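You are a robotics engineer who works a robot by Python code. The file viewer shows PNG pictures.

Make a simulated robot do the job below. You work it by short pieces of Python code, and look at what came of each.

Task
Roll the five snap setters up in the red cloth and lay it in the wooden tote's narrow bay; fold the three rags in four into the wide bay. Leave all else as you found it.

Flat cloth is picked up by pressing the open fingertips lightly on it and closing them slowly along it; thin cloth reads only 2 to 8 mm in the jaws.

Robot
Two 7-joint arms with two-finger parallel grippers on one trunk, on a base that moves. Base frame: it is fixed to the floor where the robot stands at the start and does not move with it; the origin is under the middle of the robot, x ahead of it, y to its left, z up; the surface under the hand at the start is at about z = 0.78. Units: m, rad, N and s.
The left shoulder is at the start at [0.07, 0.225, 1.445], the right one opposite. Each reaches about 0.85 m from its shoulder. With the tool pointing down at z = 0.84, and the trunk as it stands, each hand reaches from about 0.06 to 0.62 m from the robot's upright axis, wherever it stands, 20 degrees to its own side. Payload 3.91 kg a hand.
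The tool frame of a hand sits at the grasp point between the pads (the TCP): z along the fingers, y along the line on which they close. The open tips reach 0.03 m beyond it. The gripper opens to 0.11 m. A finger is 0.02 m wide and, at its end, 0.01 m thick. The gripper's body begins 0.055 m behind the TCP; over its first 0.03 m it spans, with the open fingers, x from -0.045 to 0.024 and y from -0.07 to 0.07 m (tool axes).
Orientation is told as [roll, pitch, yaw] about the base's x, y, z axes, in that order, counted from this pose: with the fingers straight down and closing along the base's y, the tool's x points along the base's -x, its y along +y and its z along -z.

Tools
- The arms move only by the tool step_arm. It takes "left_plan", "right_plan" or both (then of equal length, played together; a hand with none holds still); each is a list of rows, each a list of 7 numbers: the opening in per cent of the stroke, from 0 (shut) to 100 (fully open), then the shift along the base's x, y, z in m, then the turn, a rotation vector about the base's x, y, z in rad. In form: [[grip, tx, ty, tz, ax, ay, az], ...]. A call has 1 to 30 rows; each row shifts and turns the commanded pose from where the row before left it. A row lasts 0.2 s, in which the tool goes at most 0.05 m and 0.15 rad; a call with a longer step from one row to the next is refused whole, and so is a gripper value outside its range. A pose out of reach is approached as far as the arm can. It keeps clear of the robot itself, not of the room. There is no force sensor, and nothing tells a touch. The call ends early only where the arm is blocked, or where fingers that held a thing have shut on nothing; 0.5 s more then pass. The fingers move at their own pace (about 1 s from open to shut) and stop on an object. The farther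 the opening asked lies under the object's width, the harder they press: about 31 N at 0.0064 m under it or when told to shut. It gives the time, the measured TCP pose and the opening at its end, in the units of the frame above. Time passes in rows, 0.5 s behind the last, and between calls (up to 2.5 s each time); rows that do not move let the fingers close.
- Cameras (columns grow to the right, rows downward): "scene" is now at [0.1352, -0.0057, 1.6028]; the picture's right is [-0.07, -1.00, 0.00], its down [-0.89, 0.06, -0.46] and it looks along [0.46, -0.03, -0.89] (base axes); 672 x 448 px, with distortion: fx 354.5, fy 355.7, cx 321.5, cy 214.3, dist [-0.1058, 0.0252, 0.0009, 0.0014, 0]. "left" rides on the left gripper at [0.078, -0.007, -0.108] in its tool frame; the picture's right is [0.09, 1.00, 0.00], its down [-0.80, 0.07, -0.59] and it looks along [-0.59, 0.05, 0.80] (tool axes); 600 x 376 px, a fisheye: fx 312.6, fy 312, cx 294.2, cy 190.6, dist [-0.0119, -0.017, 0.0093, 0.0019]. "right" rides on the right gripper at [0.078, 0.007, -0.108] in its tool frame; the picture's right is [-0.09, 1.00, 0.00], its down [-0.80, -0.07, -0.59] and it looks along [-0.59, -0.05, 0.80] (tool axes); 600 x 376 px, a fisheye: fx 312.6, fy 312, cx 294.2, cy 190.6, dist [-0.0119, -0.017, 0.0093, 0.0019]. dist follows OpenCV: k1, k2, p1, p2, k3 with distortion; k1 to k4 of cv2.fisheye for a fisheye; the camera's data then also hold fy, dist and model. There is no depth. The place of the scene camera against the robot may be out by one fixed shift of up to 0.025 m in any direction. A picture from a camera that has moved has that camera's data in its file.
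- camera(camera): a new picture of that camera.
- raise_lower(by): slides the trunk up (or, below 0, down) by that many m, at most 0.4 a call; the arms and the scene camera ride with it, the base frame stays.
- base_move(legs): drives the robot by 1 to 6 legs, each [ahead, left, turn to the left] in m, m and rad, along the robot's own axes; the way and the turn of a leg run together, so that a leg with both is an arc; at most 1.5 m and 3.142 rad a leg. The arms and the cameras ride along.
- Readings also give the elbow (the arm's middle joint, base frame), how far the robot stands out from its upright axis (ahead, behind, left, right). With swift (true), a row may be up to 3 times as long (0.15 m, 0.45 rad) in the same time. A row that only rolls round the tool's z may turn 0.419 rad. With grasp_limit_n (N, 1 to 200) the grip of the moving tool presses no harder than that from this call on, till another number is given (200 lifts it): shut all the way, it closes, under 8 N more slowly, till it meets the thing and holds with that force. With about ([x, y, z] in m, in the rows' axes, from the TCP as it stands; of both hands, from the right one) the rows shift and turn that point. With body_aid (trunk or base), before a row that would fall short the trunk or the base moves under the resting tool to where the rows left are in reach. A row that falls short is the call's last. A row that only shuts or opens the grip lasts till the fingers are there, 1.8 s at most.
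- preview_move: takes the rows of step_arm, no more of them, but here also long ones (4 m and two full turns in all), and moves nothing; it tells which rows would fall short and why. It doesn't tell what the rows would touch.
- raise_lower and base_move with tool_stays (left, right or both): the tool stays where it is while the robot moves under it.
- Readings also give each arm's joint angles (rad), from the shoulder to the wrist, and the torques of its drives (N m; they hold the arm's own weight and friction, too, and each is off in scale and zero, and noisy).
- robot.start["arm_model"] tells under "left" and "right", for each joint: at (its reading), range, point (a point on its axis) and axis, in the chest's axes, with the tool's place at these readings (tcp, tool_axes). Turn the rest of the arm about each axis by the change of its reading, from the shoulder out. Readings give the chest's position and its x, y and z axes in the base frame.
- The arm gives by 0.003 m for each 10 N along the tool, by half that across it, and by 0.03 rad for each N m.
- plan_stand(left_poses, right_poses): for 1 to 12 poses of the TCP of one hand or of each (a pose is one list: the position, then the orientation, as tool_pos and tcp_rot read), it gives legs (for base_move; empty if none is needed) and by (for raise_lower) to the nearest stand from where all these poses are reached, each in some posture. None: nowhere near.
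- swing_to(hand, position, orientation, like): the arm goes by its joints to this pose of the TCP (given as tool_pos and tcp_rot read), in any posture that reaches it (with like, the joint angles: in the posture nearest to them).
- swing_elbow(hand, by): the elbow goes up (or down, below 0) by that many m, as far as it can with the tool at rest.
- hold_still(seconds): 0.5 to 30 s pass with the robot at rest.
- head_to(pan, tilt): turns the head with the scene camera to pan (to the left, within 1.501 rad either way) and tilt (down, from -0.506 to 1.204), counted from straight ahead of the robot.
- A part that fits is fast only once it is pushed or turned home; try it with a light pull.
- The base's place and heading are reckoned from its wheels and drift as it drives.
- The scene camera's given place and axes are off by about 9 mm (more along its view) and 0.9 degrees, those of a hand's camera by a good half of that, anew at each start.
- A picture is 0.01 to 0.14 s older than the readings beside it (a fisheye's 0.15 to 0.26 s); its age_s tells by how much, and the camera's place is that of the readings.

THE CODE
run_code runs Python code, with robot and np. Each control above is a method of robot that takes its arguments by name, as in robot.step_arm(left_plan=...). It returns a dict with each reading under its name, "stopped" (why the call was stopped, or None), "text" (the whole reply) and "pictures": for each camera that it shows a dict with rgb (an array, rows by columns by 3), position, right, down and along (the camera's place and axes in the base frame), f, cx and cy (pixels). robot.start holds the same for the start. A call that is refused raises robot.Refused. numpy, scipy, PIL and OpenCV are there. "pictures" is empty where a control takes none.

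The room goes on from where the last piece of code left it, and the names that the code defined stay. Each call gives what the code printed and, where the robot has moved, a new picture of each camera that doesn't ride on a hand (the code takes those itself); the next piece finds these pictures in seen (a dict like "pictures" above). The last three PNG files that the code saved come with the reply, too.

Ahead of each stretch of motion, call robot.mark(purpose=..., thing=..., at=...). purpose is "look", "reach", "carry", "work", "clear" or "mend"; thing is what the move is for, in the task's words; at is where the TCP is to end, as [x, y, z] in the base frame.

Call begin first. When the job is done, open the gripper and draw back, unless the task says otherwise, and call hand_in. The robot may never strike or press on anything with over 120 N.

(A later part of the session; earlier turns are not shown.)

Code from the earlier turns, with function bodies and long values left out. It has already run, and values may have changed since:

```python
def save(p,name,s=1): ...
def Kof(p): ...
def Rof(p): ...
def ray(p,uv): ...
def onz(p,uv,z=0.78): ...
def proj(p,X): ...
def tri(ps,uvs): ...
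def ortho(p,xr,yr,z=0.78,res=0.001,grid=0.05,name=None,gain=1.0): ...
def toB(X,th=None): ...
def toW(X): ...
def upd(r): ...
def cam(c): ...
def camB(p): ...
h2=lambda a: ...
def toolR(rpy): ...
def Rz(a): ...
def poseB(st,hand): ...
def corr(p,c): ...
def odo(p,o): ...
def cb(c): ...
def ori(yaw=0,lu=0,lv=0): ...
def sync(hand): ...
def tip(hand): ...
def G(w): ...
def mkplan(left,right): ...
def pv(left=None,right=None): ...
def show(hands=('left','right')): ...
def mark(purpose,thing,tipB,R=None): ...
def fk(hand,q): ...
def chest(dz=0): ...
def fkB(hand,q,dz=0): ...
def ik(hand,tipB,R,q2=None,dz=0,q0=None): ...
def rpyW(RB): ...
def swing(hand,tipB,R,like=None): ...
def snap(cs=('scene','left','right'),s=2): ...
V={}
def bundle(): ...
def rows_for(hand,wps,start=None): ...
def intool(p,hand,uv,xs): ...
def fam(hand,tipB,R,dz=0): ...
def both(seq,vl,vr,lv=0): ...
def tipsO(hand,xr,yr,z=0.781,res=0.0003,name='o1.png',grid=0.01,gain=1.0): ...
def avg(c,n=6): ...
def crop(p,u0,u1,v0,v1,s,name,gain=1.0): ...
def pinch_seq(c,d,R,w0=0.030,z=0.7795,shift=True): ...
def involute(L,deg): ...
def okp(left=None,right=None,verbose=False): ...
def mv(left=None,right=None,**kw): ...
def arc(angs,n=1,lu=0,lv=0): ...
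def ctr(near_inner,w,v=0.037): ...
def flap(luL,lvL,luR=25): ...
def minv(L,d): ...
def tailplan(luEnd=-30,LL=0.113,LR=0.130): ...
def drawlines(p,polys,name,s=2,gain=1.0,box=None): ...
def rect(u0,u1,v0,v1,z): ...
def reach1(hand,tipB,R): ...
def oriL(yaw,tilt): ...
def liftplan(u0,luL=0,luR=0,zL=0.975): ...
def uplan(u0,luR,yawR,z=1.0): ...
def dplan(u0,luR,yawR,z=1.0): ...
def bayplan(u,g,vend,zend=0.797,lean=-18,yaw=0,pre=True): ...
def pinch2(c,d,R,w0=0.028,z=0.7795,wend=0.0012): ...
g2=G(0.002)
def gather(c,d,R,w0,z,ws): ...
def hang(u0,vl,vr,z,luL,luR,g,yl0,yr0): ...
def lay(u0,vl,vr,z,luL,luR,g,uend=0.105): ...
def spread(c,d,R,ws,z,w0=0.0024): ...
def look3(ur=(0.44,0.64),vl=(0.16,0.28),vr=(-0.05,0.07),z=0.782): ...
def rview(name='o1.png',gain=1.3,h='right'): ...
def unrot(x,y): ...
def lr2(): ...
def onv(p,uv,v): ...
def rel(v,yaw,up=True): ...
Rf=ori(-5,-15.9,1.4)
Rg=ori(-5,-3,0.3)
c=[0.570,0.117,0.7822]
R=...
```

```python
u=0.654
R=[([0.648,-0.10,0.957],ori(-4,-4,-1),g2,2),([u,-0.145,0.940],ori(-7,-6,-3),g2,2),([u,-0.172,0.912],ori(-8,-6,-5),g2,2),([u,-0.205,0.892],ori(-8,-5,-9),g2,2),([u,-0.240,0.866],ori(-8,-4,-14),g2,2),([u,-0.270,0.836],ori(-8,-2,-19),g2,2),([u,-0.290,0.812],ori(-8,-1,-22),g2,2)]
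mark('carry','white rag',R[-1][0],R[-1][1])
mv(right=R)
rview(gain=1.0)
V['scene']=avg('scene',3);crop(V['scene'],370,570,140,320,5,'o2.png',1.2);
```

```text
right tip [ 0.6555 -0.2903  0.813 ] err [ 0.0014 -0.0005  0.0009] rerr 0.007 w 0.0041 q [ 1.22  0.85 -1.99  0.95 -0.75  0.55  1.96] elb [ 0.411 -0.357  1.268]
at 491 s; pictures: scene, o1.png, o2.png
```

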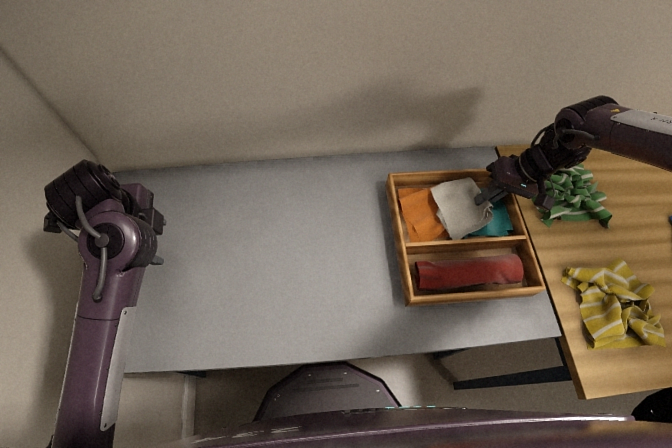

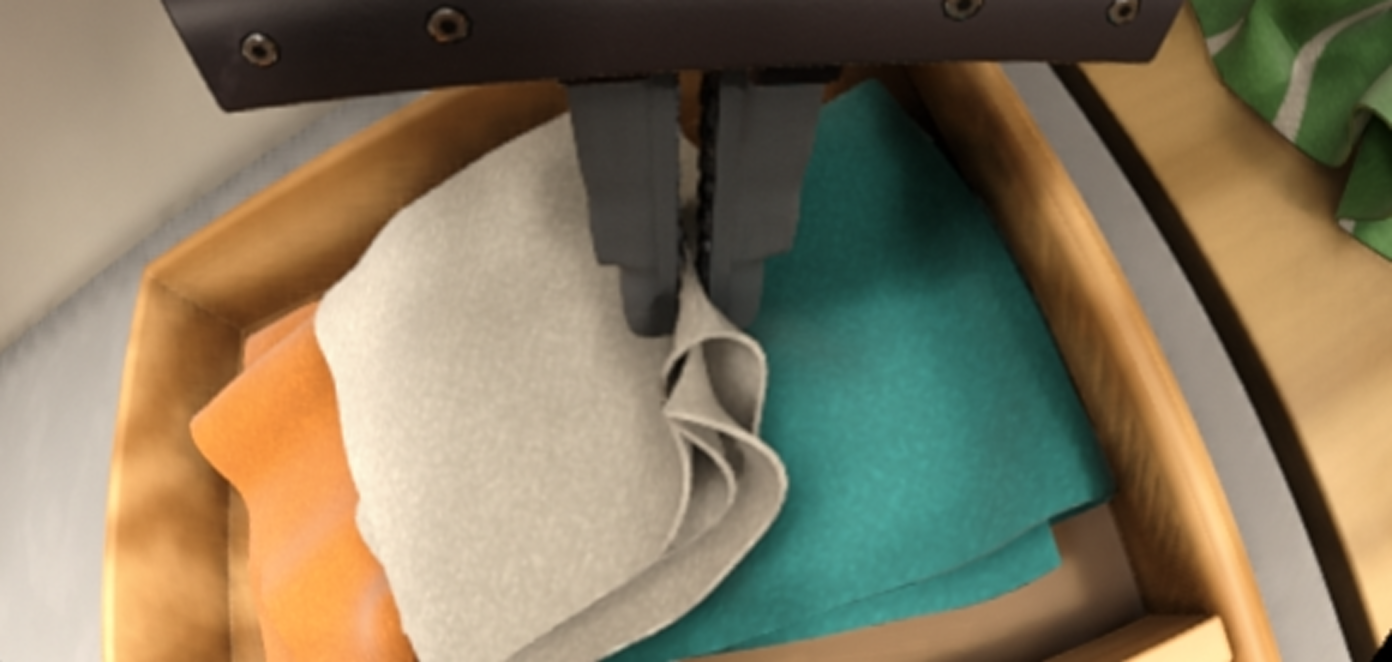

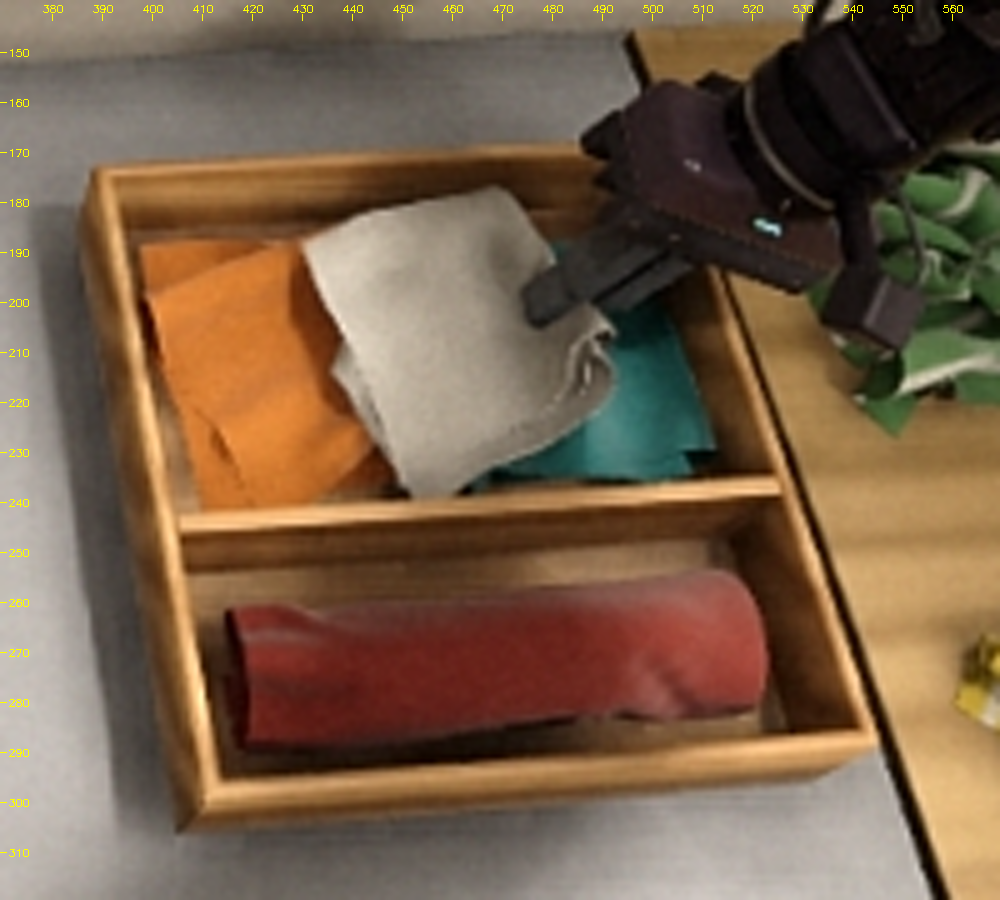

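```python
Rl=ori(-8,0,-22)
mark('clear','white rag',[0.60,-0.24,0.93],ori(0,0,-5))
R=[([u,-0.288,0.805],Rl,g2,1),([u,-0.284,0.807],Rl,G(0.013),2),([u,-0.292,0.808],Rl,G(0.014),1),([u-0.002,-0.309,0.810],ori(-8,0,-20),G(0.014),2),([u-0.004,-0.320,0.836],ori(-7,0,-17),G(0.014),2),([u-0.01,-0.315,0.875],ori(-4,0,-12),G(0.025),2),([0.60,-0.24,0.93],ori(0,0,-5),G(0.07),4)]
mv(right=R)
rview(gain=1.0);save(V['right'],'o3.png',2)
V['scene']=avg('scene',3);crop(V['scene'],370,570,140,320,5,'o2.png',1.2);
```

```text
right tip [ 0.6017 -0.2404  0.9316] err [ 0.0018 -0.0005  0.0016] rerr 0.006 w 0.0702 q [ 1.6   1.07 -2.02  1.69 -1.1   0.04  2.17] elb [ 0.375 -0.399  1.345]
at 495 s; pictures: scene, o1.png, o3.png, o2.png
```

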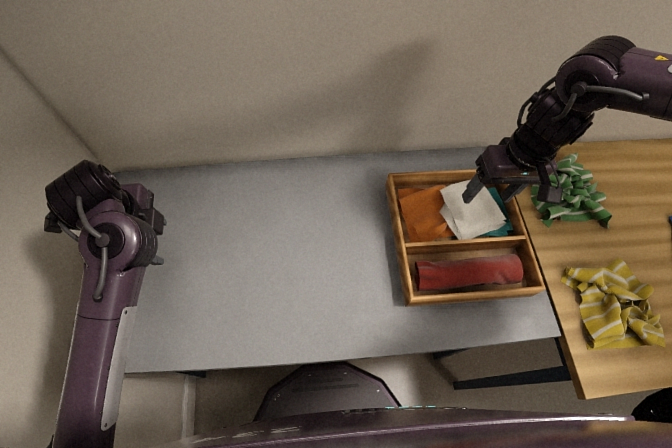

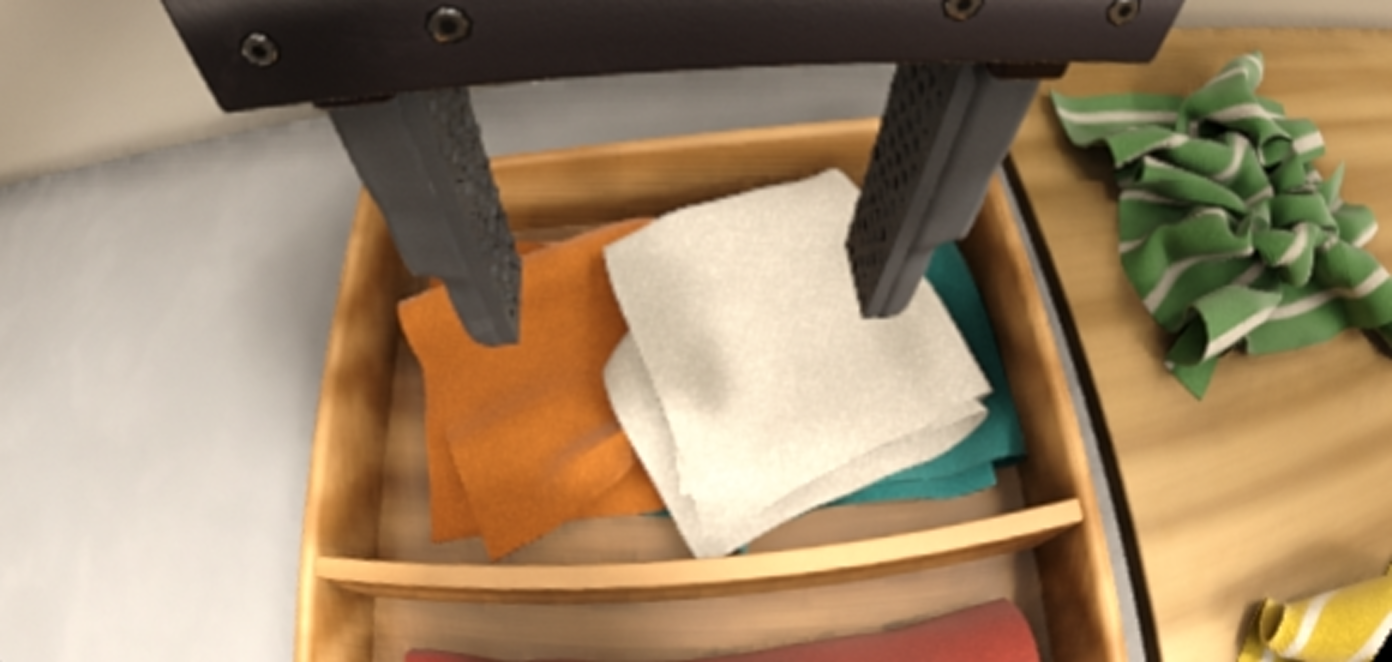

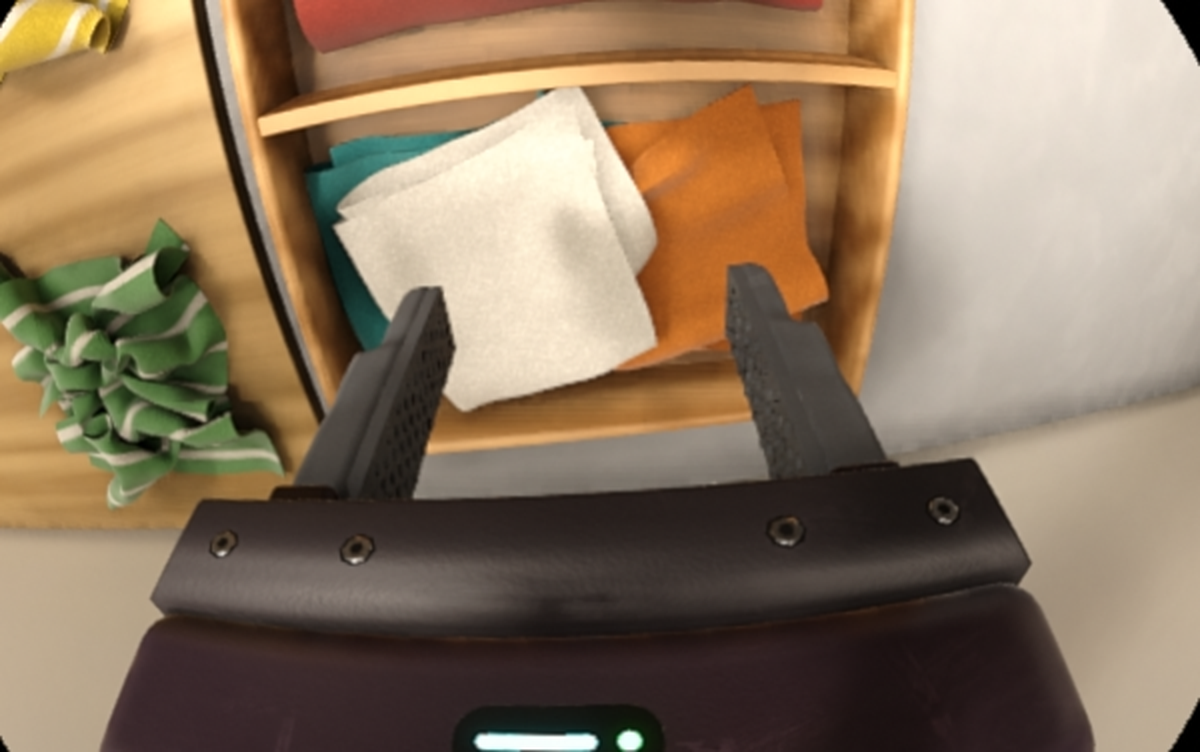

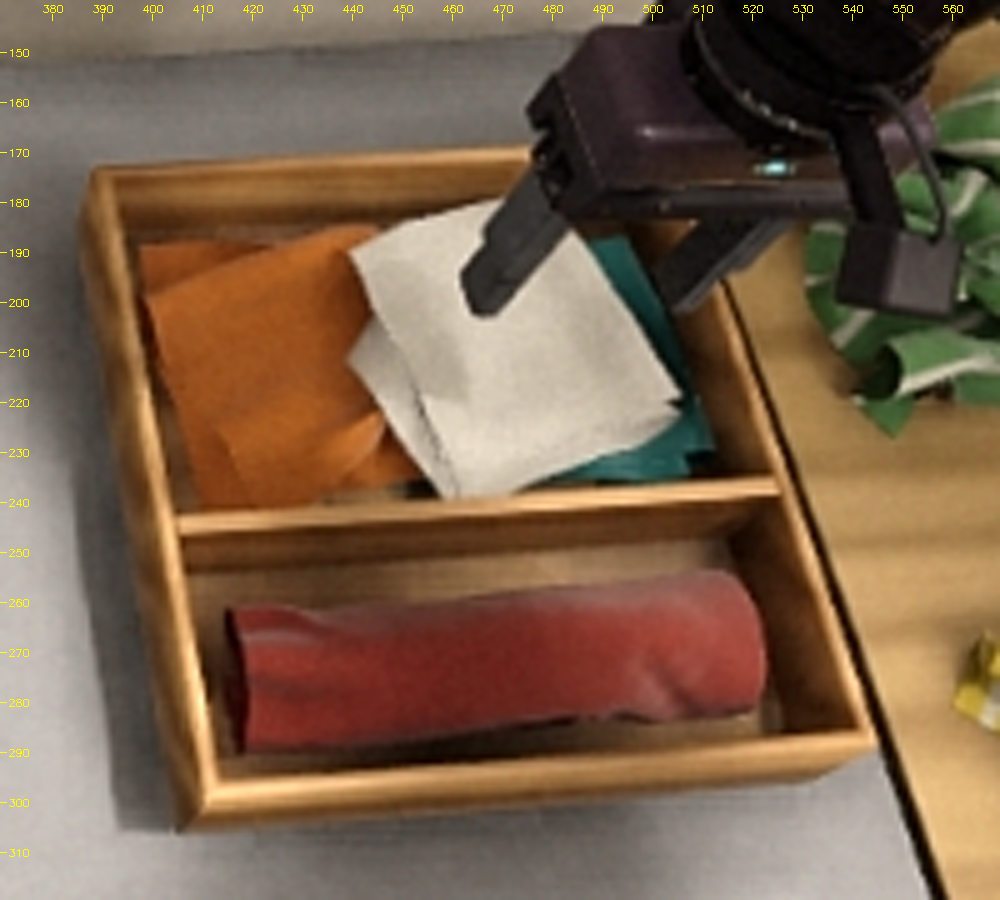

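```python
p=avg('scene',6);q=avg('right',6)
for nm,s,r in(('W far-left',(439.5,190),(604,245)),('W near-right',(505.5,219.5),(991,390)),('W lower-left',(439,211.5),(604,372)),('O far-left',(398.5,199),(398,303)),('T near-right',(512.5,229.5),(1026,457)),('rim corner',(408,242.5),(318,560))):
    print(nm,tri([p,q],[s,unrot(*r)]))
print(onz(q,unrot(836,168),0.815),onz(q,unrot(836,168),0.825),onz(q,unrot(836,168),0.805))
a=ortho(q,(0.54,0.76),(-0.39,-0.07),z=0.81,res=0.0003,grid=0.02,name='o1.png')
```

```text
W far-left (array([ 0.6897, -0.2059,  0.8217]), [0.0007, 0.0007])
W near-right (array([ 0.6144, -0.3509,  0.7997]), [0.0009, 0.0009])
W lower-left (array([ 0.6448, -0.2005,  0.801 ]), [0.0019, 0.0019])
O far-left (array([ 0.6798, -0.1118,  0.8097]), [0.0013, 0.0013])
T near-right (array([ 0.5821, -0.3513,  0.8138]), [0.0022, 0.0022])
rim corner (array([ 0.5614, -0.104 ,  0.8408]), [0.0009, 0.0009])
[[ 0.7188 -0.3064  0.815 ]] [[ 0.7113 -0.304   0.825 ]] [[ 0.7264 -0.3087  0.805 ]]
at 495 s; pictures: o1.png
```

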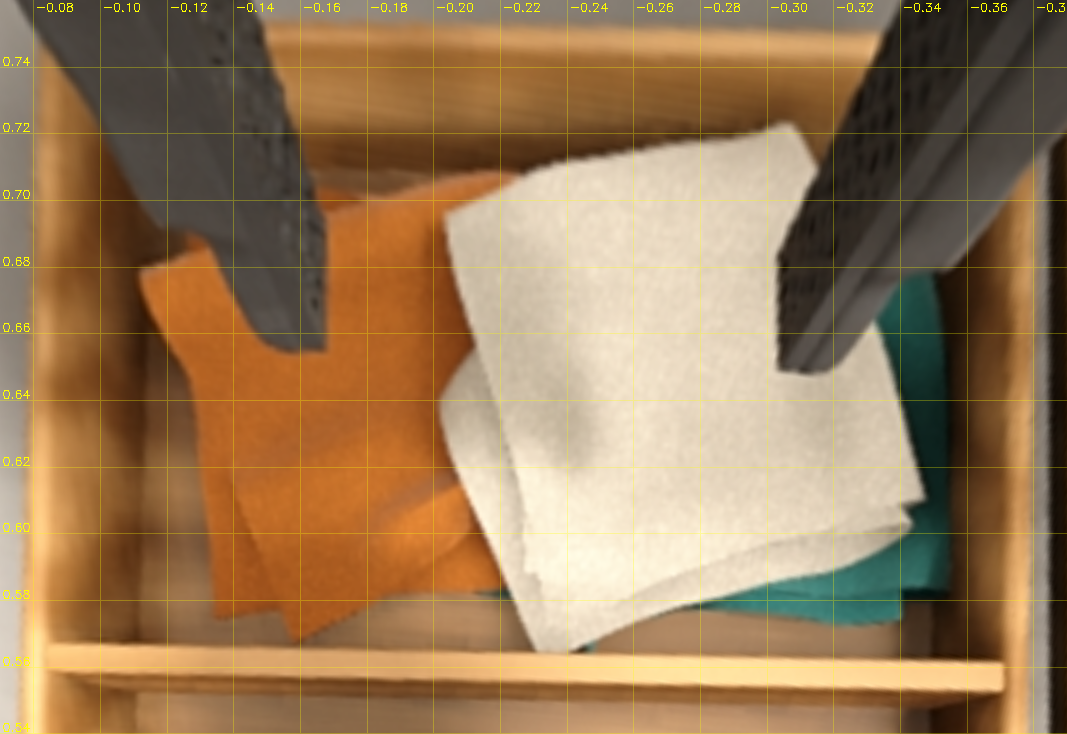

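```python
mark('clear','rags',[0.50,-0.25,0.99],ori(20,5,-3))
R=[([0.50,-0.25,0.99],ori(20,5,-3),100,5)]
L=[([0.52,0.34,0.96],ori(-90,-10),100,5)]
mv(left=L,right=R)
snap(('scene','right'))
V['scene']=avg('scene',4);crop(V['scene'],370,570,140,320,5,'o2.png',1.2);
```

```text
left tip [0.5195 0.3415 0.9608] err [-0.0005  0.0017  0.0008] rerr 0.005 w 0.1096 q [-0.26  0.3  -0.16  2.25  0.82 -1.85 -2.1 ] elb [0.16  0.39  1.065]
right tip [ 0.5014 -0.25    0.9915] err [ 0.0014 -0.0001  0.0015] rerr 0.004 w 0.11 q [ 1.74  1.34 -1.98  2.06 -1.36  0.02  1.92] elb [ 0.302 -0.432  1.355]
at 497 s; pictures: scene, scene.png, right.png, o2.png
```

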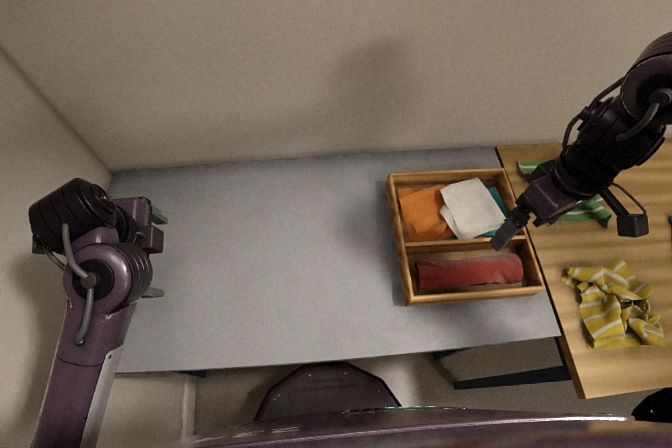

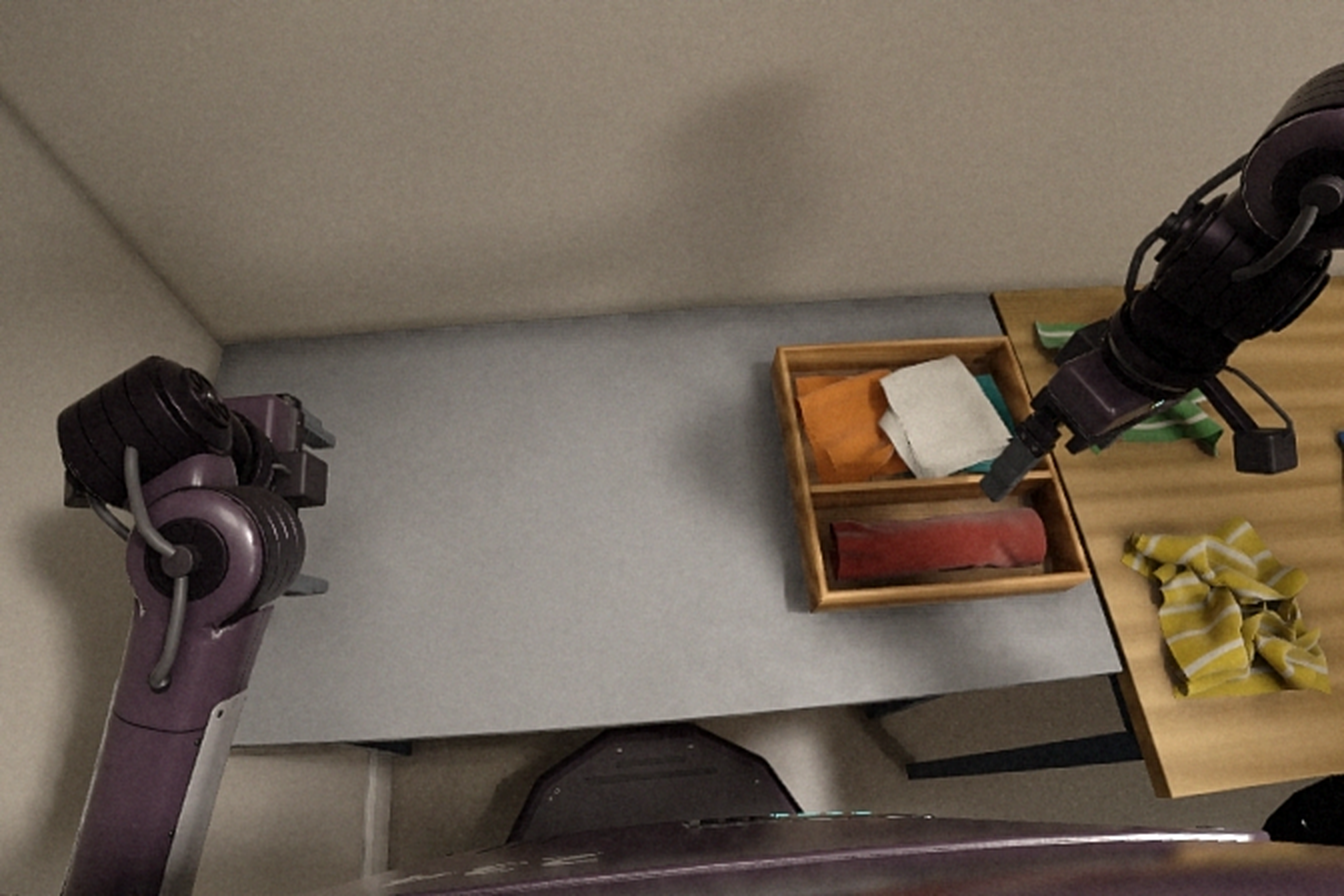

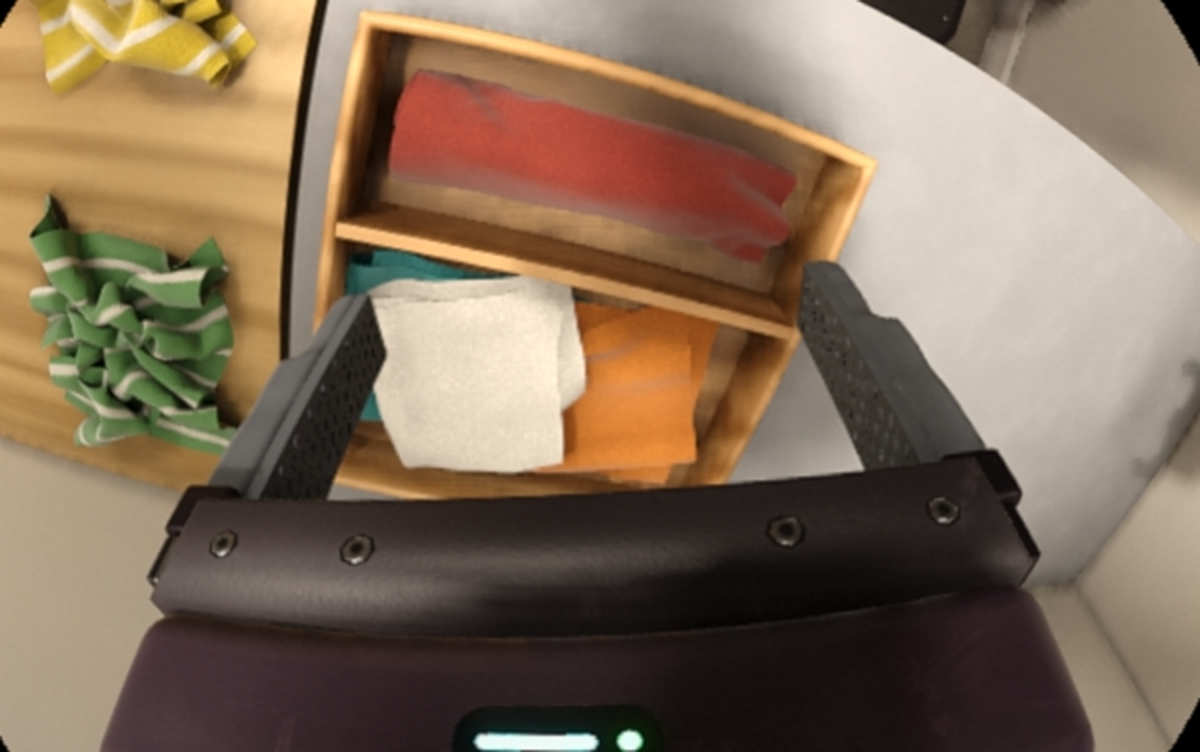

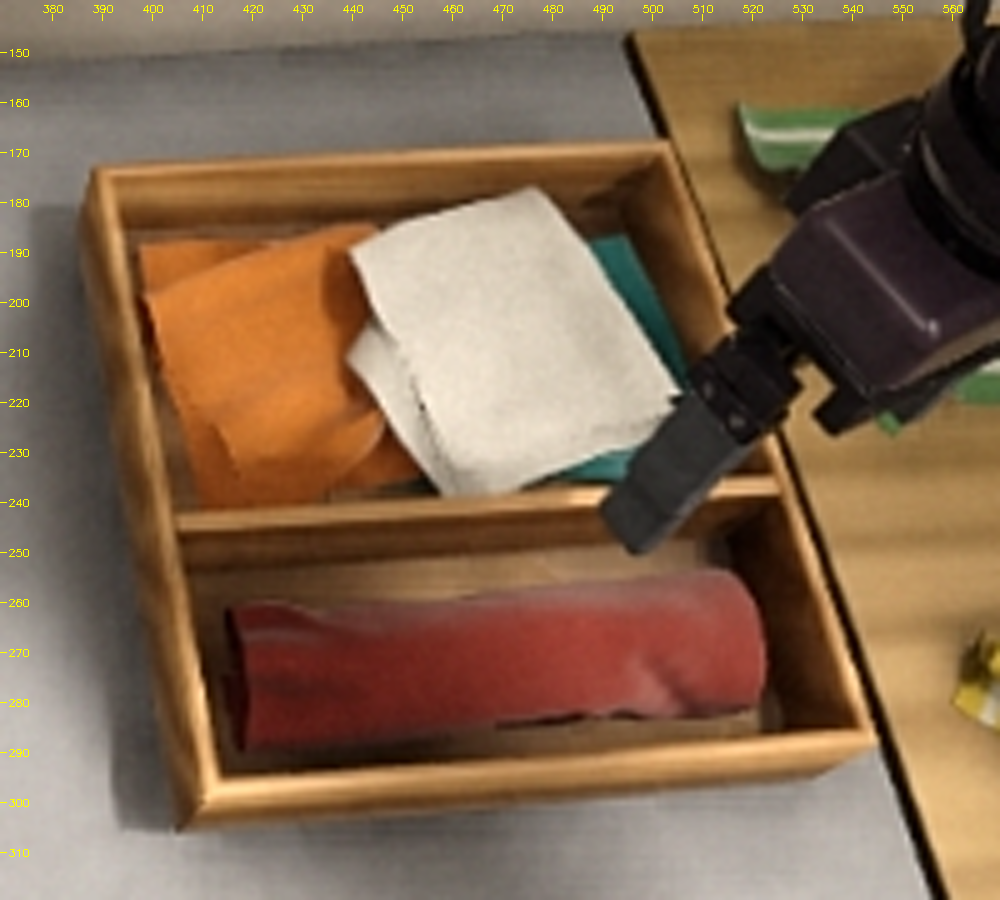

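Request:
hand_in()

```text
Handed in.
```

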